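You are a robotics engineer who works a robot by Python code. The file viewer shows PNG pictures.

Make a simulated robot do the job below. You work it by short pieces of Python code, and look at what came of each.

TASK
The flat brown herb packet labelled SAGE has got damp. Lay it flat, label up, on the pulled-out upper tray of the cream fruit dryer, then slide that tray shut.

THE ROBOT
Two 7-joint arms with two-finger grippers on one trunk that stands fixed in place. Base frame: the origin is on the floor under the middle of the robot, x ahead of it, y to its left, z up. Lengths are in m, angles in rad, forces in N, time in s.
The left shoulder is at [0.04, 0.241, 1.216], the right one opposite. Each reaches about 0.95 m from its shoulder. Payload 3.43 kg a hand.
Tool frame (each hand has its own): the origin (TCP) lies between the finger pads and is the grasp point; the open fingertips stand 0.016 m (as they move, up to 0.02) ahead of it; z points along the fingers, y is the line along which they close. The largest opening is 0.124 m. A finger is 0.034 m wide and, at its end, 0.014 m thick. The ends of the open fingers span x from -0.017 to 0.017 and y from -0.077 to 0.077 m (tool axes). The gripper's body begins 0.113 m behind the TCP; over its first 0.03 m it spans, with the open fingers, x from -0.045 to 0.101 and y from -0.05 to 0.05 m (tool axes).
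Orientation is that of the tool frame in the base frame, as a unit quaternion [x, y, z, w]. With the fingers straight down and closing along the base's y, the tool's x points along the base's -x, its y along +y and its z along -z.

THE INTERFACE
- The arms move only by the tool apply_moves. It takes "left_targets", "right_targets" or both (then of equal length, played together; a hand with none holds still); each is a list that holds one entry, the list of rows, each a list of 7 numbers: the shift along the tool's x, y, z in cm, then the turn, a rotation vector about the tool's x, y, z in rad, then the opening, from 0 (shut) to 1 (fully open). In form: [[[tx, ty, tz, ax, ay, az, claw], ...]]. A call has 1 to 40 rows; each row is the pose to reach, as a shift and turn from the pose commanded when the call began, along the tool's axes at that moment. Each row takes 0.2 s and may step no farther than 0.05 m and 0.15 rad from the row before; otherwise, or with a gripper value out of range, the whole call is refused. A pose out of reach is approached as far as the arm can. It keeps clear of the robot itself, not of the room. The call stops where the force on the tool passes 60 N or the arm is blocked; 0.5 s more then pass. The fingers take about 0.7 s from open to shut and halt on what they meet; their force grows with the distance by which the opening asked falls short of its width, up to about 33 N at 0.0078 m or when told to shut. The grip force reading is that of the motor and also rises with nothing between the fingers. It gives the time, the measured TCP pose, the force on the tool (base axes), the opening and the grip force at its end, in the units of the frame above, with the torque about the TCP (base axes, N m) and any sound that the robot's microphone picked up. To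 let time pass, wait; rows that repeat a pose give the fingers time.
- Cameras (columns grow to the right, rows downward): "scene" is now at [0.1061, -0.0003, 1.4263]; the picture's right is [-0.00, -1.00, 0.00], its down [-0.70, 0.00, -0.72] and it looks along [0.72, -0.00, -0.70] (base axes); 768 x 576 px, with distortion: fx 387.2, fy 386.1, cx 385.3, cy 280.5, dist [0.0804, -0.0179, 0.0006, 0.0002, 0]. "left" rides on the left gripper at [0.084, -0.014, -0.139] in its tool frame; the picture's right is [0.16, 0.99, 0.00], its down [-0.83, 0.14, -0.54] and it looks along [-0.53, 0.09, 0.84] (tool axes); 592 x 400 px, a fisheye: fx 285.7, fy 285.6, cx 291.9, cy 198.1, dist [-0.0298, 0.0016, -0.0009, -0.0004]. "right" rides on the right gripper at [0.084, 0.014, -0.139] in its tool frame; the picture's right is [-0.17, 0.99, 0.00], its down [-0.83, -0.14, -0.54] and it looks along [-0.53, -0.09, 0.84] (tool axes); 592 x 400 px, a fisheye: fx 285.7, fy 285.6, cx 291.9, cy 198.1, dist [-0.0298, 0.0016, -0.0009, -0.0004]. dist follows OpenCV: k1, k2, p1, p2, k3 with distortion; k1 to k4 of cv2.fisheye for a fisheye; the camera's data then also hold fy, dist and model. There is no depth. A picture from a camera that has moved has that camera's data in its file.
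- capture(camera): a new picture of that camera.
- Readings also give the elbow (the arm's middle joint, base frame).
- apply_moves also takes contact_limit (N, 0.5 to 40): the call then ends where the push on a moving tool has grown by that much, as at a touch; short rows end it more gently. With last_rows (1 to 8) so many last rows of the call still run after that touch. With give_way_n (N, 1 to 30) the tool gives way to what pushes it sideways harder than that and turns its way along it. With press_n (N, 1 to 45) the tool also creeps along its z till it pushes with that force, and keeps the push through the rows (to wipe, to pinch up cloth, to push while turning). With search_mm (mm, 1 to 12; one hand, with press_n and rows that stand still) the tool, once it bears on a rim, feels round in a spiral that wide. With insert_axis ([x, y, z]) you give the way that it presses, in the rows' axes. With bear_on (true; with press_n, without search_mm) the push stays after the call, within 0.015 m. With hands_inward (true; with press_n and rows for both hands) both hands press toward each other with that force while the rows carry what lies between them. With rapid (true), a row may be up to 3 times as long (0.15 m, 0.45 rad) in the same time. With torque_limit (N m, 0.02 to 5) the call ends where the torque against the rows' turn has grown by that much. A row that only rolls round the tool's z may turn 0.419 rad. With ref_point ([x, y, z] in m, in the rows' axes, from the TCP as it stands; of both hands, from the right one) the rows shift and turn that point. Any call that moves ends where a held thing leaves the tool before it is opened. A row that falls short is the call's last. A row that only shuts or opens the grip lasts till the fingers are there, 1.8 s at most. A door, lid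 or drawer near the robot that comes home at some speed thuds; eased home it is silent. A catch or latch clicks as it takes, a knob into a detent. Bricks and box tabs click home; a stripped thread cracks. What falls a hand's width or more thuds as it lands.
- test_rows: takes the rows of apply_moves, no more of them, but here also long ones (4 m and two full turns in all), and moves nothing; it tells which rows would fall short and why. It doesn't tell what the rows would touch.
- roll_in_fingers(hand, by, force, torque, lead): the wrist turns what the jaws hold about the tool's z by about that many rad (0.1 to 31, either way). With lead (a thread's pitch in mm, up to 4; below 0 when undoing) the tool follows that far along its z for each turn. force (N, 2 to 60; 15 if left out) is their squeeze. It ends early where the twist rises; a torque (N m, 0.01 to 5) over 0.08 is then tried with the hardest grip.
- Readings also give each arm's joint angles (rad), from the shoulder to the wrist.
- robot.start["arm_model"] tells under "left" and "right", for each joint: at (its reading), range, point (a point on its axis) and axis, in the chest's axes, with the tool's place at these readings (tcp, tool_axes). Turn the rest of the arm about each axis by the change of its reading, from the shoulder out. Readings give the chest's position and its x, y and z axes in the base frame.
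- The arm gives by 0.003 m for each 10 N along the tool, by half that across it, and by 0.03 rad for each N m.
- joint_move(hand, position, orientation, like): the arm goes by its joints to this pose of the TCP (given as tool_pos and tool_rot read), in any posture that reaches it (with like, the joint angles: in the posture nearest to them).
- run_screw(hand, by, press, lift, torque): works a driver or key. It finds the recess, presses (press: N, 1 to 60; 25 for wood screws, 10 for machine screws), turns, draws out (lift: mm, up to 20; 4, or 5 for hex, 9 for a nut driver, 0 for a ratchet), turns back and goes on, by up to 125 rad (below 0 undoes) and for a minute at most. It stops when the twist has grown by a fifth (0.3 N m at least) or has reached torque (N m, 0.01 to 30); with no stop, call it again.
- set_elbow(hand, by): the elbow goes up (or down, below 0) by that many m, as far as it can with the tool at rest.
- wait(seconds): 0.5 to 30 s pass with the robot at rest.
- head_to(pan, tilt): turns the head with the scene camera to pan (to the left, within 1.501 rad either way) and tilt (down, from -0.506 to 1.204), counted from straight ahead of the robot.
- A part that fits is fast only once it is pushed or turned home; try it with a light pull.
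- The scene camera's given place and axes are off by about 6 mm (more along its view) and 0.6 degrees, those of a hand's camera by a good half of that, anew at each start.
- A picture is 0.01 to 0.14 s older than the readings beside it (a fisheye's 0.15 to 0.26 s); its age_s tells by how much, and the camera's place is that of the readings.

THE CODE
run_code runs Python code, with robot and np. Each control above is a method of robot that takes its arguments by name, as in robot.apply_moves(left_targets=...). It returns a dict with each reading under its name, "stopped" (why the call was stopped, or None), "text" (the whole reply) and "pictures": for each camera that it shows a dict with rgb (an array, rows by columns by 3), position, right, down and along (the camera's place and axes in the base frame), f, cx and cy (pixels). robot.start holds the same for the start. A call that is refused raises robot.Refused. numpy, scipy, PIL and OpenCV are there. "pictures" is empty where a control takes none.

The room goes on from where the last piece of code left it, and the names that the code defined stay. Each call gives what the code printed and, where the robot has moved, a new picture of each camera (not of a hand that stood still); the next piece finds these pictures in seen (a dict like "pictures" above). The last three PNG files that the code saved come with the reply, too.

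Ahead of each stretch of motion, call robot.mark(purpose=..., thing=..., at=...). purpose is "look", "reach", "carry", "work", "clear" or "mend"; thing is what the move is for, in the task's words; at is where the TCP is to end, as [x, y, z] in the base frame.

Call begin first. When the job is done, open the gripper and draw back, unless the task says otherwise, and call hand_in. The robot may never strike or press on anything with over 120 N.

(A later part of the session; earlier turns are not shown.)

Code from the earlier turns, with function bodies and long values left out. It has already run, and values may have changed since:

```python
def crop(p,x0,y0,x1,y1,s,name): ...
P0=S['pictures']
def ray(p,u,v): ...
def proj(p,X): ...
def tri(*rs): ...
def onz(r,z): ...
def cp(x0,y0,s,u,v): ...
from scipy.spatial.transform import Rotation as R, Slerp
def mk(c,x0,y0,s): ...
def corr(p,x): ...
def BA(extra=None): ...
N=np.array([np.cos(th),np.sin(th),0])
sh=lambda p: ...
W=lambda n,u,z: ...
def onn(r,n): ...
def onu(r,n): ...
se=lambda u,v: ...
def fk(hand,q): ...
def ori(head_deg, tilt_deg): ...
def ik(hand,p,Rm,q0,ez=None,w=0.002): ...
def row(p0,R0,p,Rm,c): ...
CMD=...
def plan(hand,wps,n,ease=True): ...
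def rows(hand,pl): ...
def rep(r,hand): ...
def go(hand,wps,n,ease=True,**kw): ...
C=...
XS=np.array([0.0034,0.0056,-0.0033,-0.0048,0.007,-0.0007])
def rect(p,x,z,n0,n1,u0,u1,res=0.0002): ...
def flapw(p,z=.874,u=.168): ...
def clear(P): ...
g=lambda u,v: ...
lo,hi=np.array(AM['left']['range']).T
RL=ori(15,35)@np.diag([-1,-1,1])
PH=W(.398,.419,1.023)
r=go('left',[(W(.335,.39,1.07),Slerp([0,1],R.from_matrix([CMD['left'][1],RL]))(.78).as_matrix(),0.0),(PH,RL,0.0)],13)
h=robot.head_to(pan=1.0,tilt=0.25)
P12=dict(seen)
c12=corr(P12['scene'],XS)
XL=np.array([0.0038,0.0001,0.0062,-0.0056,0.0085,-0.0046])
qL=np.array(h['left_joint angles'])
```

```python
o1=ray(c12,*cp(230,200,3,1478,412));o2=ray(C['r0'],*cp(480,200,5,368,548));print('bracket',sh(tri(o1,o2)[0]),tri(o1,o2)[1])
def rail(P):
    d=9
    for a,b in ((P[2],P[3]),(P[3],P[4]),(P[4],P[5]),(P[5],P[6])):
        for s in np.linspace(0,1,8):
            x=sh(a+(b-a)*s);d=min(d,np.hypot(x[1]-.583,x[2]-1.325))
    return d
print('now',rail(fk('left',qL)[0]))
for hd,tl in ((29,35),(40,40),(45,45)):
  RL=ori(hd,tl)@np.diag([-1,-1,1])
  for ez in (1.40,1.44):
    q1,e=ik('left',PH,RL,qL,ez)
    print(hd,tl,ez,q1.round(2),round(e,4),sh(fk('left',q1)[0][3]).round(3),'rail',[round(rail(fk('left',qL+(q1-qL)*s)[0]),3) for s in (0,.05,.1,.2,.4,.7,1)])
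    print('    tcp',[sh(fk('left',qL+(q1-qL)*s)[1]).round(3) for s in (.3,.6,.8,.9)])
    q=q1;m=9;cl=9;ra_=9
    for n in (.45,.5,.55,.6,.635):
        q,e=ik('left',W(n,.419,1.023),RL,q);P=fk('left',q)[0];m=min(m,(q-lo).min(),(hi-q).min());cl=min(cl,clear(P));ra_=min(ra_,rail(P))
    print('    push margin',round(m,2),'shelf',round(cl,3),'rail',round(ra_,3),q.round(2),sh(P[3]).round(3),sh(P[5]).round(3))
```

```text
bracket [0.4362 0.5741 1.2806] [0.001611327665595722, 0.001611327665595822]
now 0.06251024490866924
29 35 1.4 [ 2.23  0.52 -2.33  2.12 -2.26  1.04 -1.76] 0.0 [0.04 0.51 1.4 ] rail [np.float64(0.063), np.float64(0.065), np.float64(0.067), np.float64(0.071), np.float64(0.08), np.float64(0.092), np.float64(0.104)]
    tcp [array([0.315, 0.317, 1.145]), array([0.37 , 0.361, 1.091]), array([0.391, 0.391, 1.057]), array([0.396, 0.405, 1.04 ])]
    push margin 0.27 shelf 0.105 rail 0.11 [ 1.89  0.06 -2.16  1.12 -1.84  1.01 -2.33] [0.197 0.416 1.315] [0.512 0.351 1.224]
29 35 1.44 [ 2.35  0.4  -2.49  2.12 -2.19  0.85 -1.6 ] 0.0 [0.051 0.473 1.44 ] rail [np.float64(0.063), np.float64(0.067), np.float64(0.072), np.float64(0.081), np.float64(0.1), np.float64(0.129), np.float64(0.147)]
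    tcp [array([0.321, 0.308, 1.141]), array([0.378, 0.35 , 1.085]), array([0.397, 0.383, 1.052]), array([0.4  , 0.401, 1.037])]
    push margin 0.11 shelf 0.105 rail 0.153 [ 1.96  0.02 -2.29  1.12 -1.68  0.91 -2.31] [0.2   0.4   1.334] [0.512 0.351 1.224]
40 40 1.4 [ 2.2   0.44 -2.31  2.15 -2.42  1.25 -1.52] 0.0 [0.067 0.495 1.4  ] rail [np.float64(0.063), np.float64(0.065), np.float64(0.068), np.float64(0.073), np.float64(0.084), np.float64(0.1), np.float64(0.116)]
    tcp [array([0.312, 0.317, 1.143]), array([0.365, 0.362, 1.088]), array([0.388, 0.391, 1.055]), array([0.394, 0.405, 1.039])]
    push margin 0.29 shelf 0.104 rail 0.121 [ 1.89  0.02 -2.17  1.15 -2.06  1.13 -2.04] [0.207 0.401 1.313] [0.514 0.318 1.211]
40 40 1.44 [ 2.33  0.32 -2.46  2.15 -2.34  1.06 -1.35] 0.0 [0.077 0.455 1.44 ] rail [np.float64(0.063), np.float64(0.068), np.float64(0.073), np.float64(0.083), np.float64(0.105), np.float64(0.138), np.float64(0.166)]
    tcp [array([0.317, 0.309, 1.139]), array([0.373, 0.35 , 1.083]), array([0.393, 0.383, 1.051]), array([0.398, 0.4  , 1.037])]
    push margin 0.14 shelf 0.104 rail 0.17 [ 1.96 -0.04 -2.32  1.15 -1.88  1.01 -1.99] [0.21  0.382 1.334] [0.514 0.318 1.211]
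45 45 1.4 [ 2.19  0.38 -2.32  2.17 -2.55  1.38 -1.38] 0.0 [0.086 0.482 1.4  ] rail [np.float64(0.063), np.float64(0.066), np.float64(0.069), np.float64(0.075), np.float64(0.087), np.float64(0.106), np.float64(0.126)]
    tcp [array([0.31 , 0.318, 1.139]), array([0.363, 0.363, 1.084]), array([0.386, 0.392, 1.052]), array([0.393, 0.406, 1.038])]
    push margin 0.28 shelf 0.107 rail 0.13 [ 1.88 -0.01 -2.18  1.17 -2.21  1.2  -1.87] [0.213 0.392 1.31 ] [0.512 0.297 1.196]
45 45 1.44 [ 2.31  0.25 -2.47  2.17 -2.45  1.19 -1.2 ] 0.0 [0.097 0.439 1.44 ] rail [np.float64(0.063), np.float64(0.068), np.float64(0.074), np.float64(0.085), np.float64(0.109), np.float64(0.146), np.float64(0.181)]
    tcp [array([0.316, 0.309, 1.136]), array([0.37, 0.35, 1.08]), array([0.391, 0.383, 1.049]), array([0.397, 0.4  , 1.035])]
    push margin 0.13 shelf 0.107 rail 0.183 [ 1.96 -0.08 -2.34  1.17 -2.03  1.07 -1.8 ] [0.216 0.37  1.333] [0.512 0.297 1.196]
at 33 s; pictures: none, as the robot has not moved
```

```python
RL=ori(29,35)@np.diag([-1,-1,1]);PH=W(.375,.42,1.023)
q1,e=ik('left',PH,RL,qL,1.44)
print(q1,[round(float(rail(fk('left',qL+(q1-qL)*s)[0])),3) for s in (0,.05,.1,.2,.4,.7,1)])
assert e<1e-3
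robot.mark(purpose="mend",thing="upper tray of the fruit dryer",at=[float(v) for v in PH])
r=robot.joint_move(hand='left',position=[float(v) for v in PH],orientation=[float(v) for v in R.from_matrix(RL).as_quat()],like=[float(v) for v in q1])
CMD['left']=[PH.copy(),RL.copy(),r['left_width']/.124]
rep(r,'left')
```

```text
[ 2.3704  0.4529 -2.4999  2.1981 -2.2434  0.885  -1.5878] [0.063, 0.067, 0.071, 0.08, 0.098, 0.125, 0.14]
t 35.9 stopped None left pos [0.3743 0.4206 1.0241] F [ 0.9979 -0.064  -0.3   ] T [-0.0084 -0.0055  0.02  ] w 0.0667 g 0.0 el [0.0342 0.4917 1.434 ] q [2.347, 0.482, -2.468, 2.199, -2.251, 0.929, -1.625] rot err [-0.0006  0.0036  0.0024]
['the left forearm leant on something, up to 10 N', 'stops so far: 1']
at 36 s; pictures: scene, left
```

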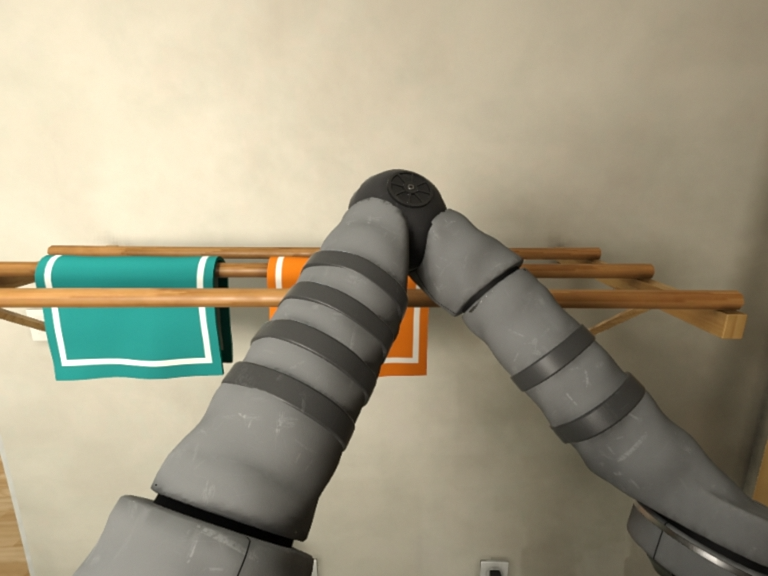

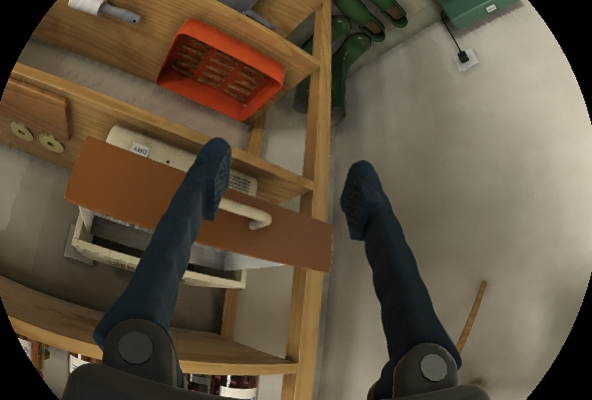

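```python
P13=dict(seen)
robot.mark(purpose="look",thing="upper tray of the fruit dryer",at=[float(v) for v in PH])
h=robot.head_to(pan=0.0,tilt=0.77);rep(h,'left')
crop(P13['left'],50,110,350,310,5,'a.png')
crop(robot.capture(camera='scene')['pictures']['scene'],220,120,480,290,5,'b.png')
print(robot.test_rows(left_targets=[rows('left',[(W(n,.42,1.023),RL,0) for n in (.4,.45,.5,.55,.6,.64)])])['text'])
```

```text
t 37.6 stopped None left pos [0.3744 0.4204 1.0242] F [ 0.9143 -0.1188  0.7   ] T [-0.0023  0.0583  0.    ] w 0.0667 g 0.1 el [0.0318 0.4903 1.4314] q [2.347, 0.48, -2.468, 2.199, -2.25, 0.929, -1.625] rot err [-0.0006  0.0036  0.0024]
['stops so far: 1']
every row is in reach
at 38 s; pictures: scene, a.png, b.png
```

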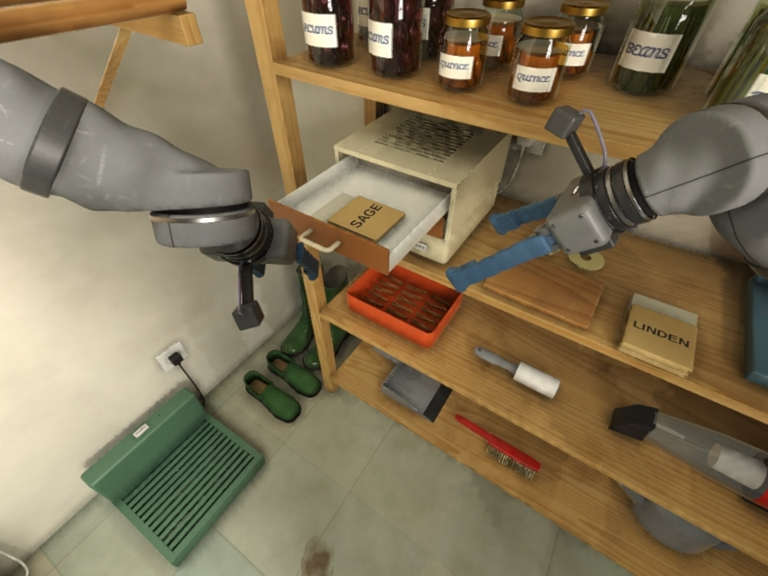

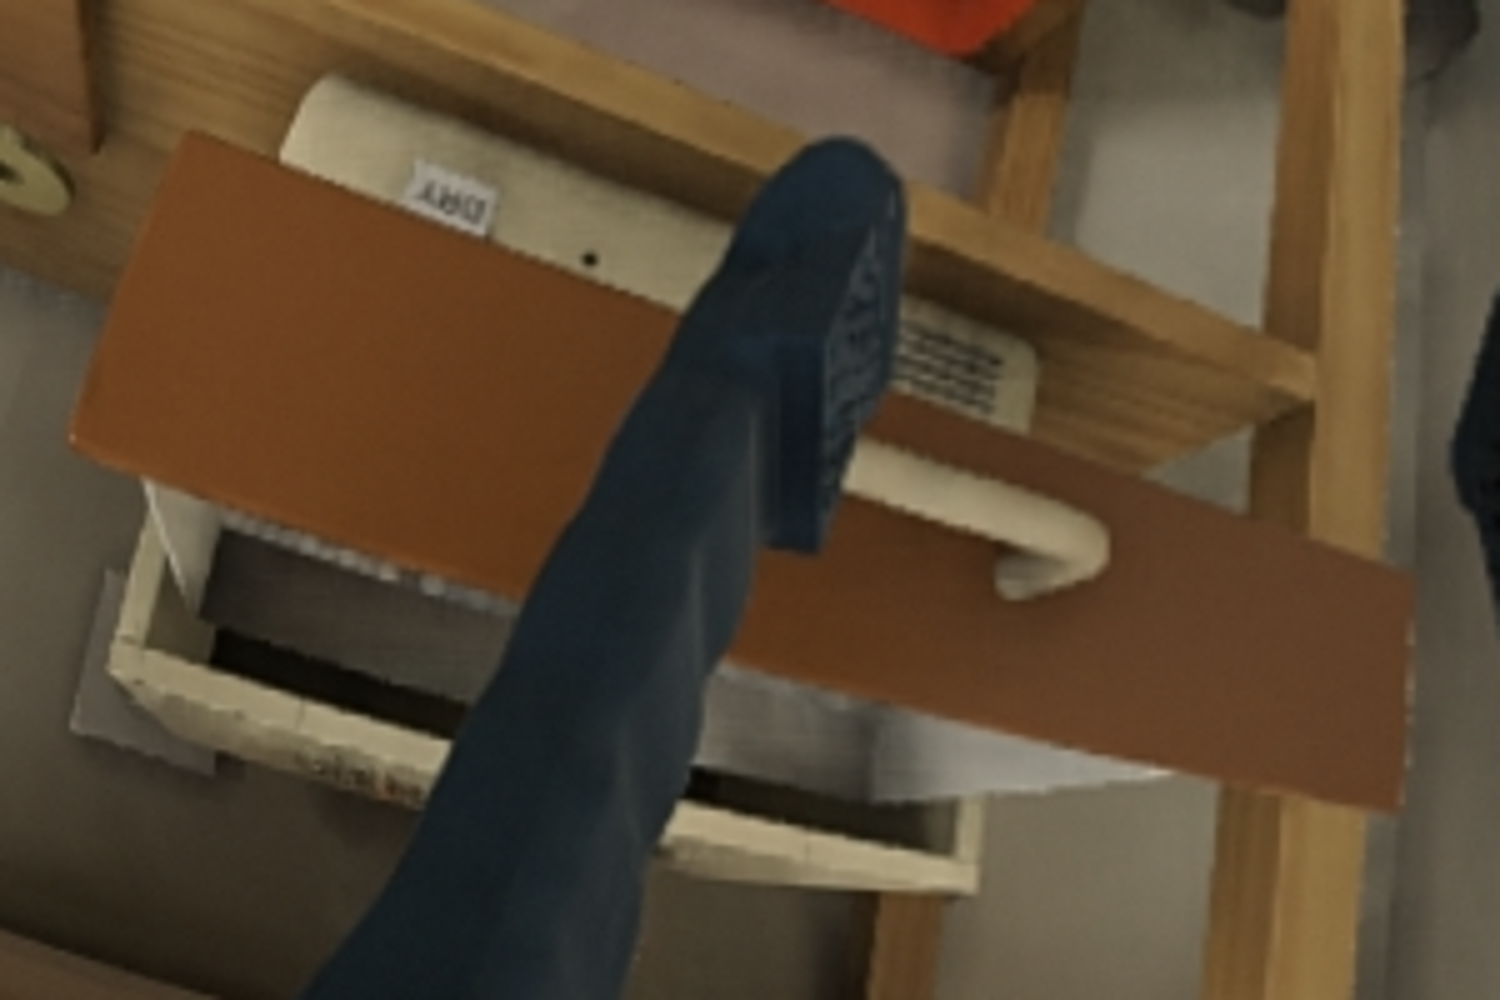

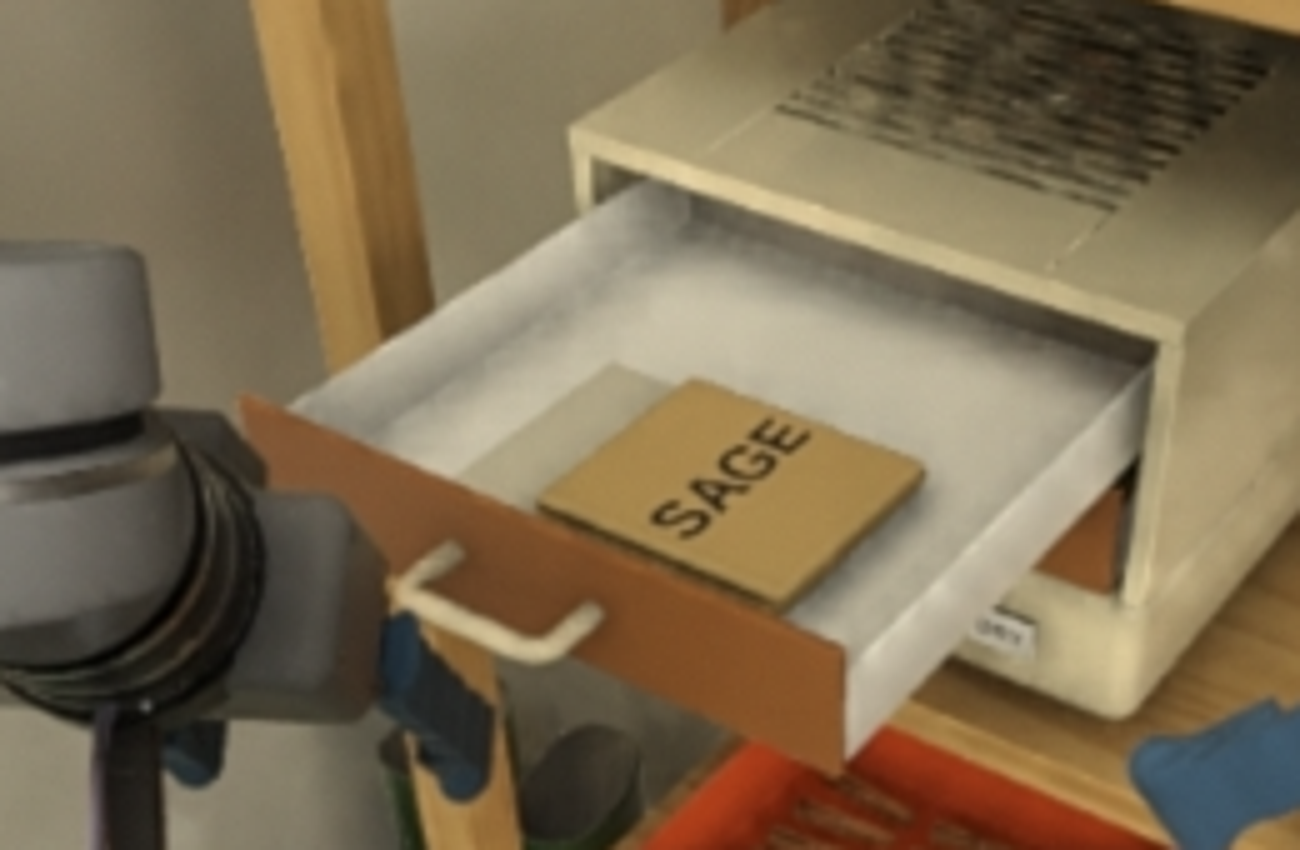

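```python
c13=corr(P13['left'],XL)
hz=sh(onn(ray(c13,*cp(50,110,5,930,492)),.442));print('handle',hz,sh(onn(ray(c13,*cp(50,110,5,72,445)),.471)),sh(onn(ray(c13,*cp(50,110,5,185,128)),.471)))
assert abs(hz[2]-1.021)<.004
robot.mark(purpose="work",thing="upper tray of the fruit dryer",at=[float(v) for v in W(.62,.42,1.022)])
ns=[.379,.383,.387,.391,.395,.40,.41]+list(np.arange(.43,.611,.02))+list(np.arange(.613,.6405,.003))
pl=[(W(n,.42,1.022),RL,0.0) for n in ns]
r=robot.apply_moves(left_targets=[rows('left',pl)],contact_limit=12)
CMD['left']=[W(np.array(r['left_tool_pos'])@N,.42,1.022) if r['stopped'] else pl[-1][0],RL,0.0]
rep(r,'left')
crop(robot.capture(camera='right')['pictures']['right'],300,0,540,150,5,'a.png');crop(robot.capture(camera='scene')['pictures']['scene'],260,90,520,280,5,'b.png')
```

```text
handle [0.442  0.424  1.0178] [0.471  0.2964 1.0444] [0.471  0.2949 0.9915]
t 48.8 stopped stopped in row 23 (left hand): the force on the tool changed by as much as was asked; the commanded pose now lies on the row's line, as far along as the tool got left pos [0.6179 0.4198 1.023 ] F [-2.8172  1.3832  0.6   ] T [0.0084 0.0055 0.01  ] w 0.0 g 28.7 el [0.1867 0.4312 1.3186] q [1.897, 0.124, -2.122, 1.223, -1.929, 1.051, -2.285] rot err [-0.0017  0.003  -0.0001]
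["left joints allow a turn about the tool's z of: [0.698, -5.76]", 'heard: thud', 'stops so far: 1', "stopped in row 23 (left hand): the force on the tool changed by as much as was asked; the commanded pose now lies on the row's line, as far along as the tool got"]
at 49 s; pictures: scene, left, a.png, b.png
```

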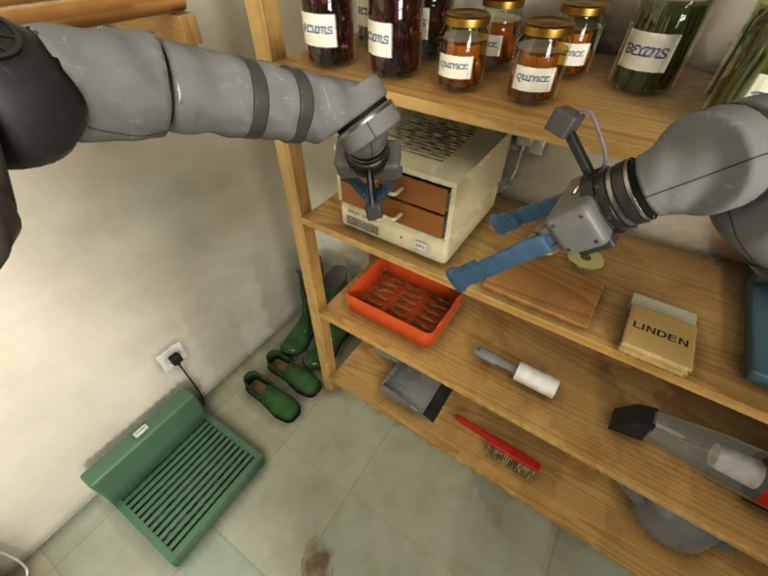

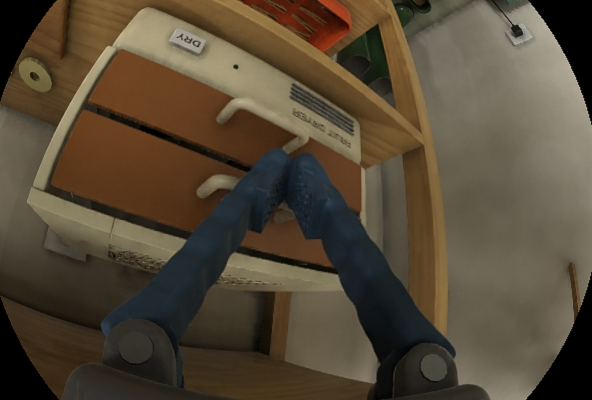

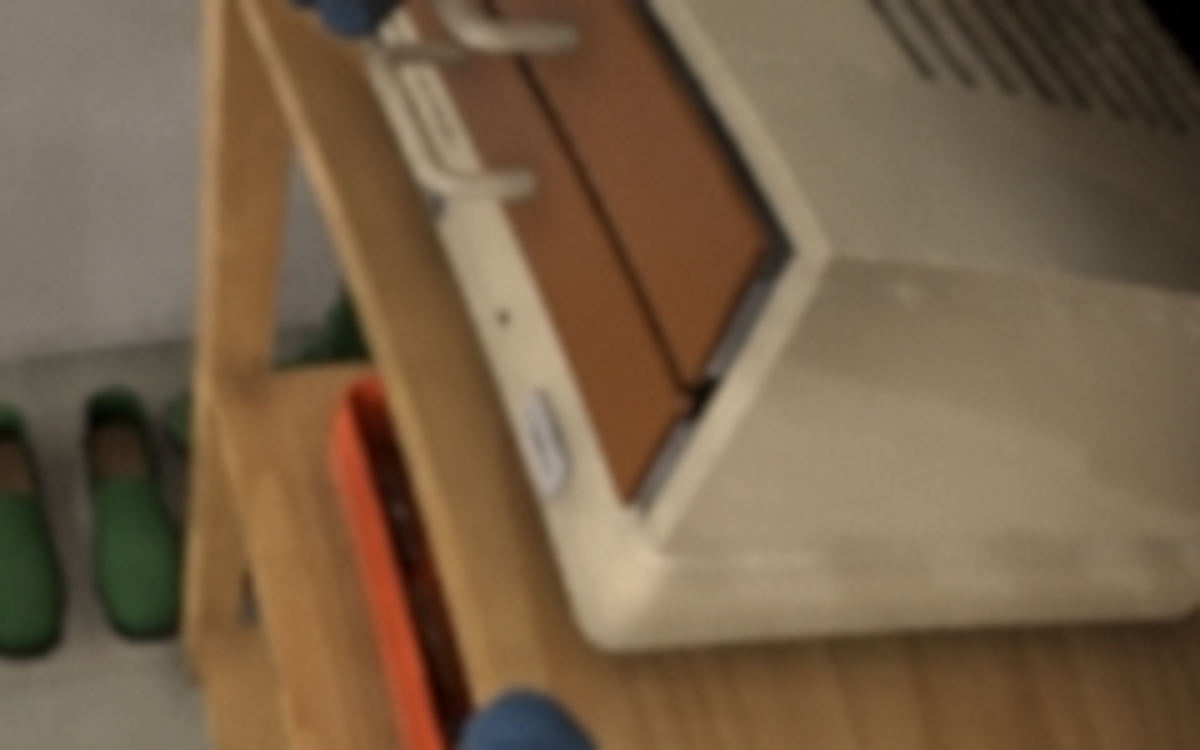

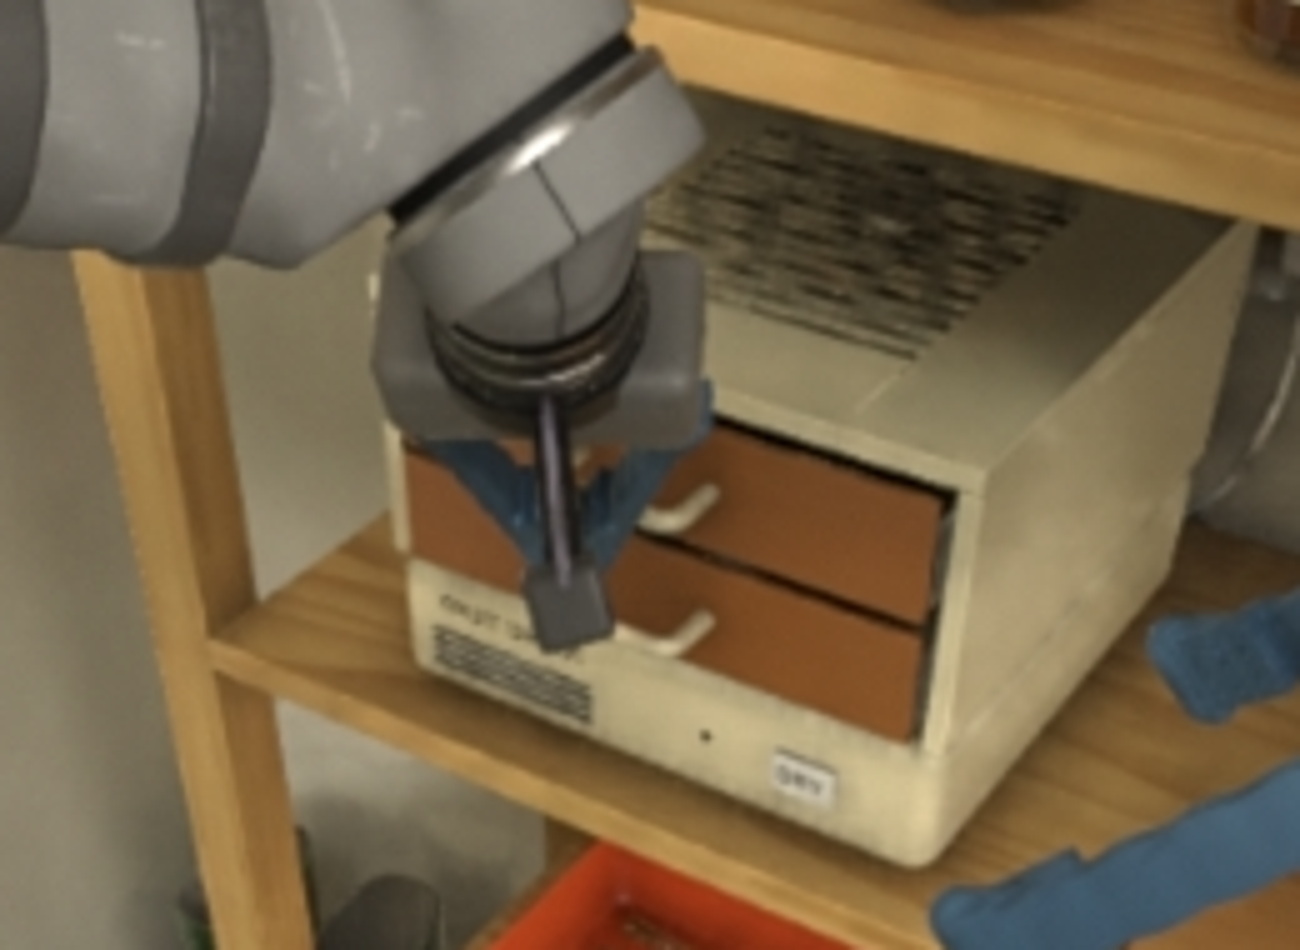

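```python
wps=[(W(.58,.42,1.022),RL,0.0),(W(.51,.41,1.04),RL,1.0)]
q=np.array(r['left_joint angles']);d=[]
for p,Rm,c in plan('left',wps,7):
    q,e=ik('left',p,Rm,q);d.append(round(float(rail(fk('left',q)[0])),3))
print(d);assert min(d)>.1
robot.mark(purpose="clear",thing="upper tray of the fruit dryer",at=[float(v) for v in wps[-1][0]])
r=go('left',wps,7)
crop(robot.capture(camera='right')['pictures']['right'],300,0,540,150,5,'a.png');crop(robot.capture(camera='scene')['pictures']['scene'],260,90,520,280,5,'b.png')
```

```text
[0.144, 0.135, 0.125, 0.117, 0.113, 0.111, 0.111]
t 51.1 stopped None left pos [0.5091 0.4094 1.04  ] F [-0.032 -0.499  0.6  ] T [ 0.0055 -0.0084 -0.04  ] w 0.1238 g 0.0 el [0.1115 0.4837 1.3713] q [2.075, 0.349, -2.171, 1.735, -2.093, 1.08, -2.004] rot err [-0.0053 -0.0021 -0.0019]
["left joints allow a turn about the tool's z of: [1.047, -5.585]", 'stops so far: 1']
at 51 s; pictures: scene, left, a.png, b.png
```

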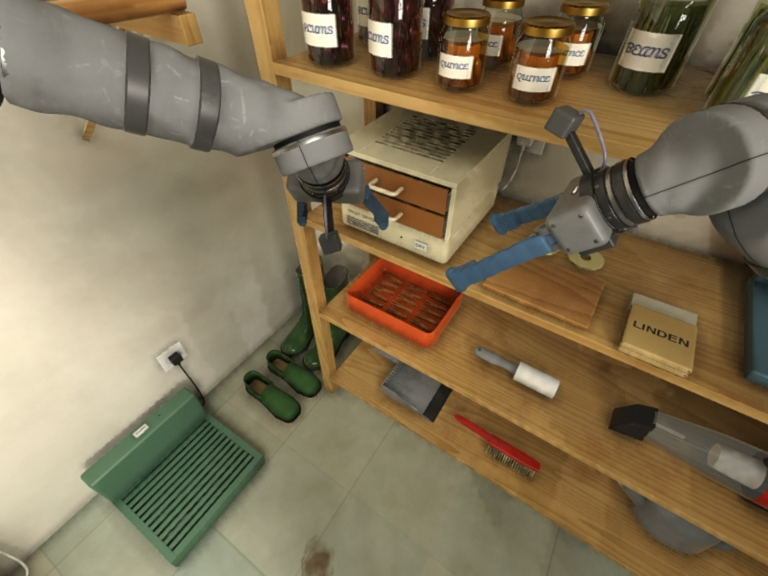

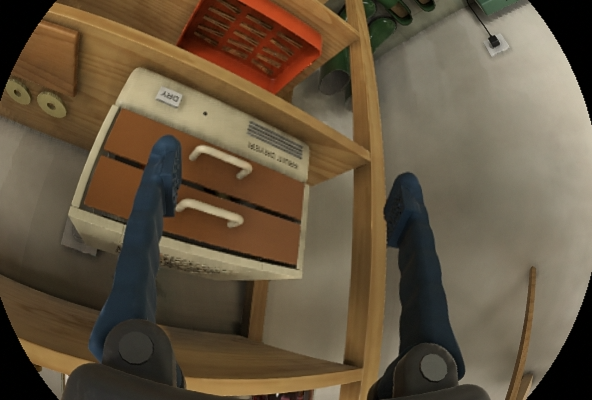

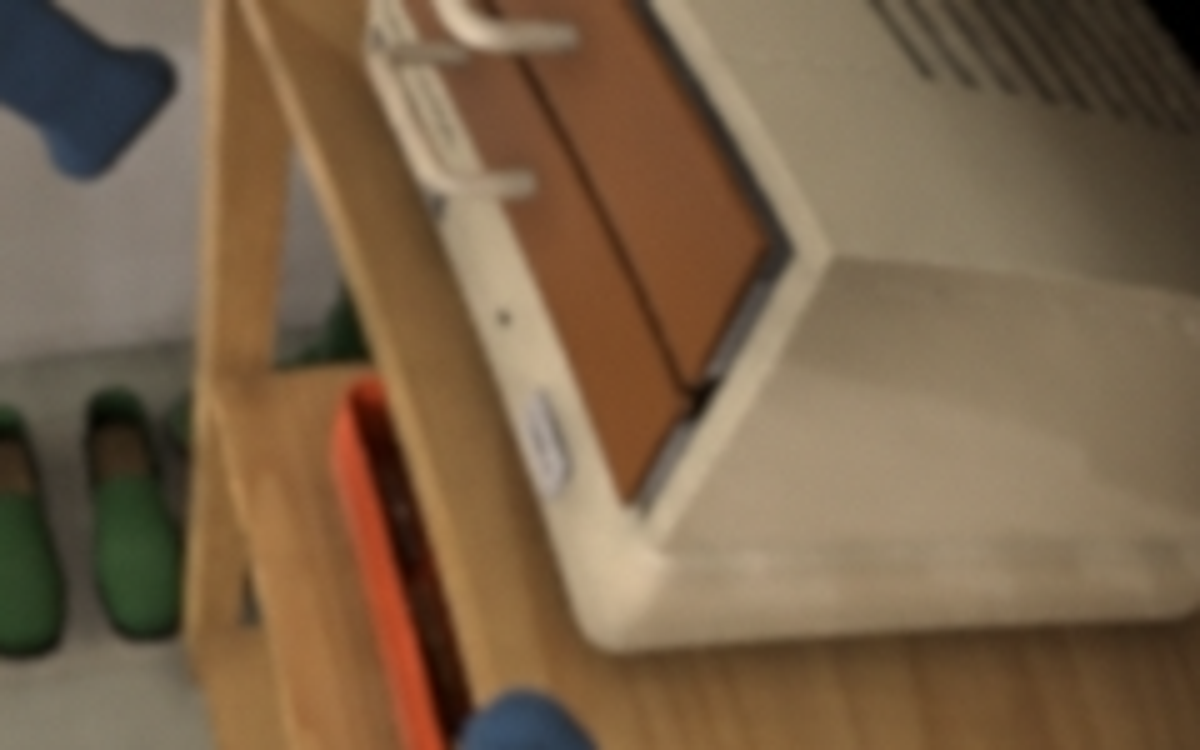

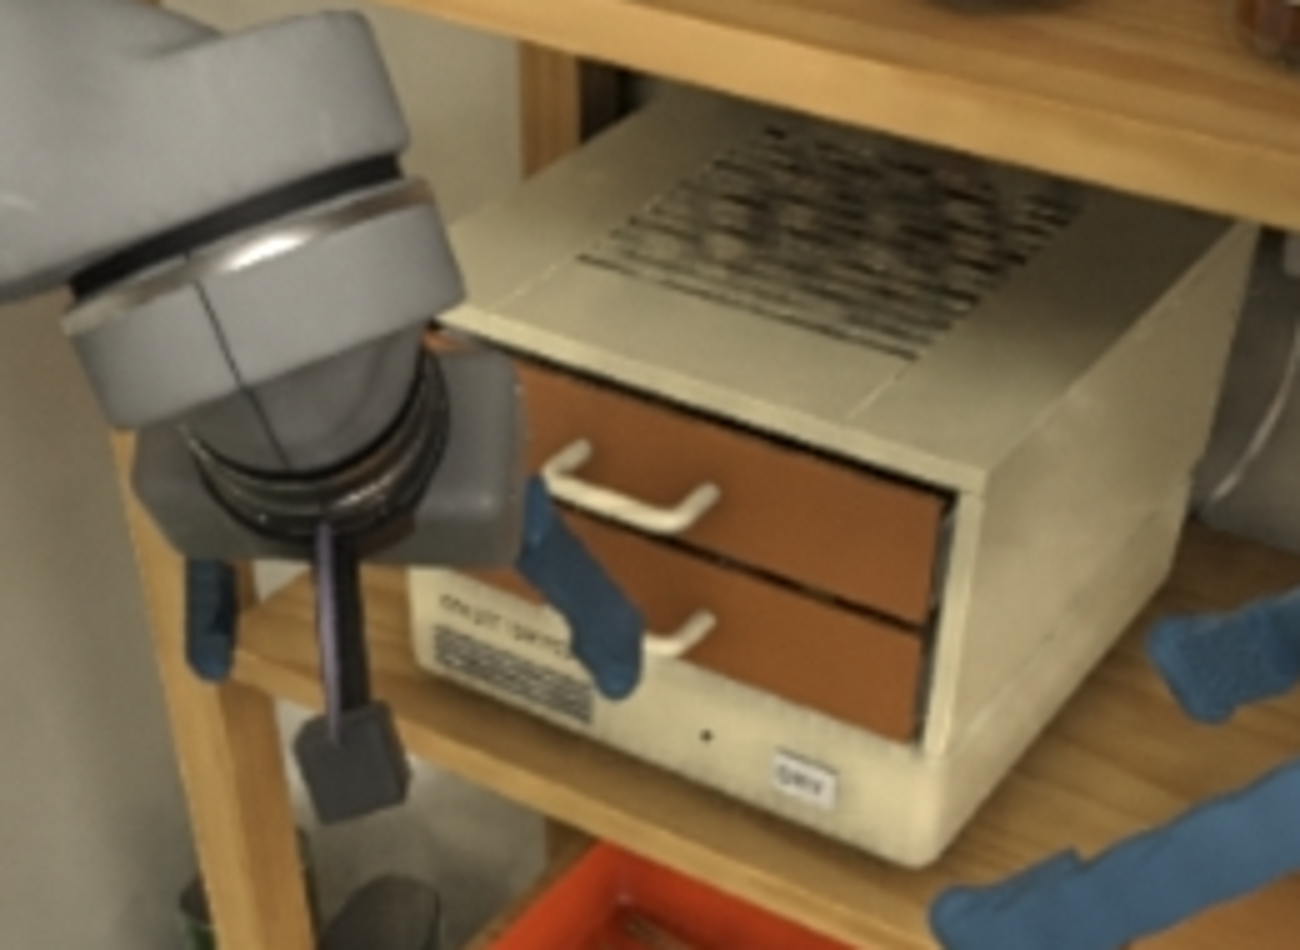

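Request:
hand_in()

```text
Handed in.
```

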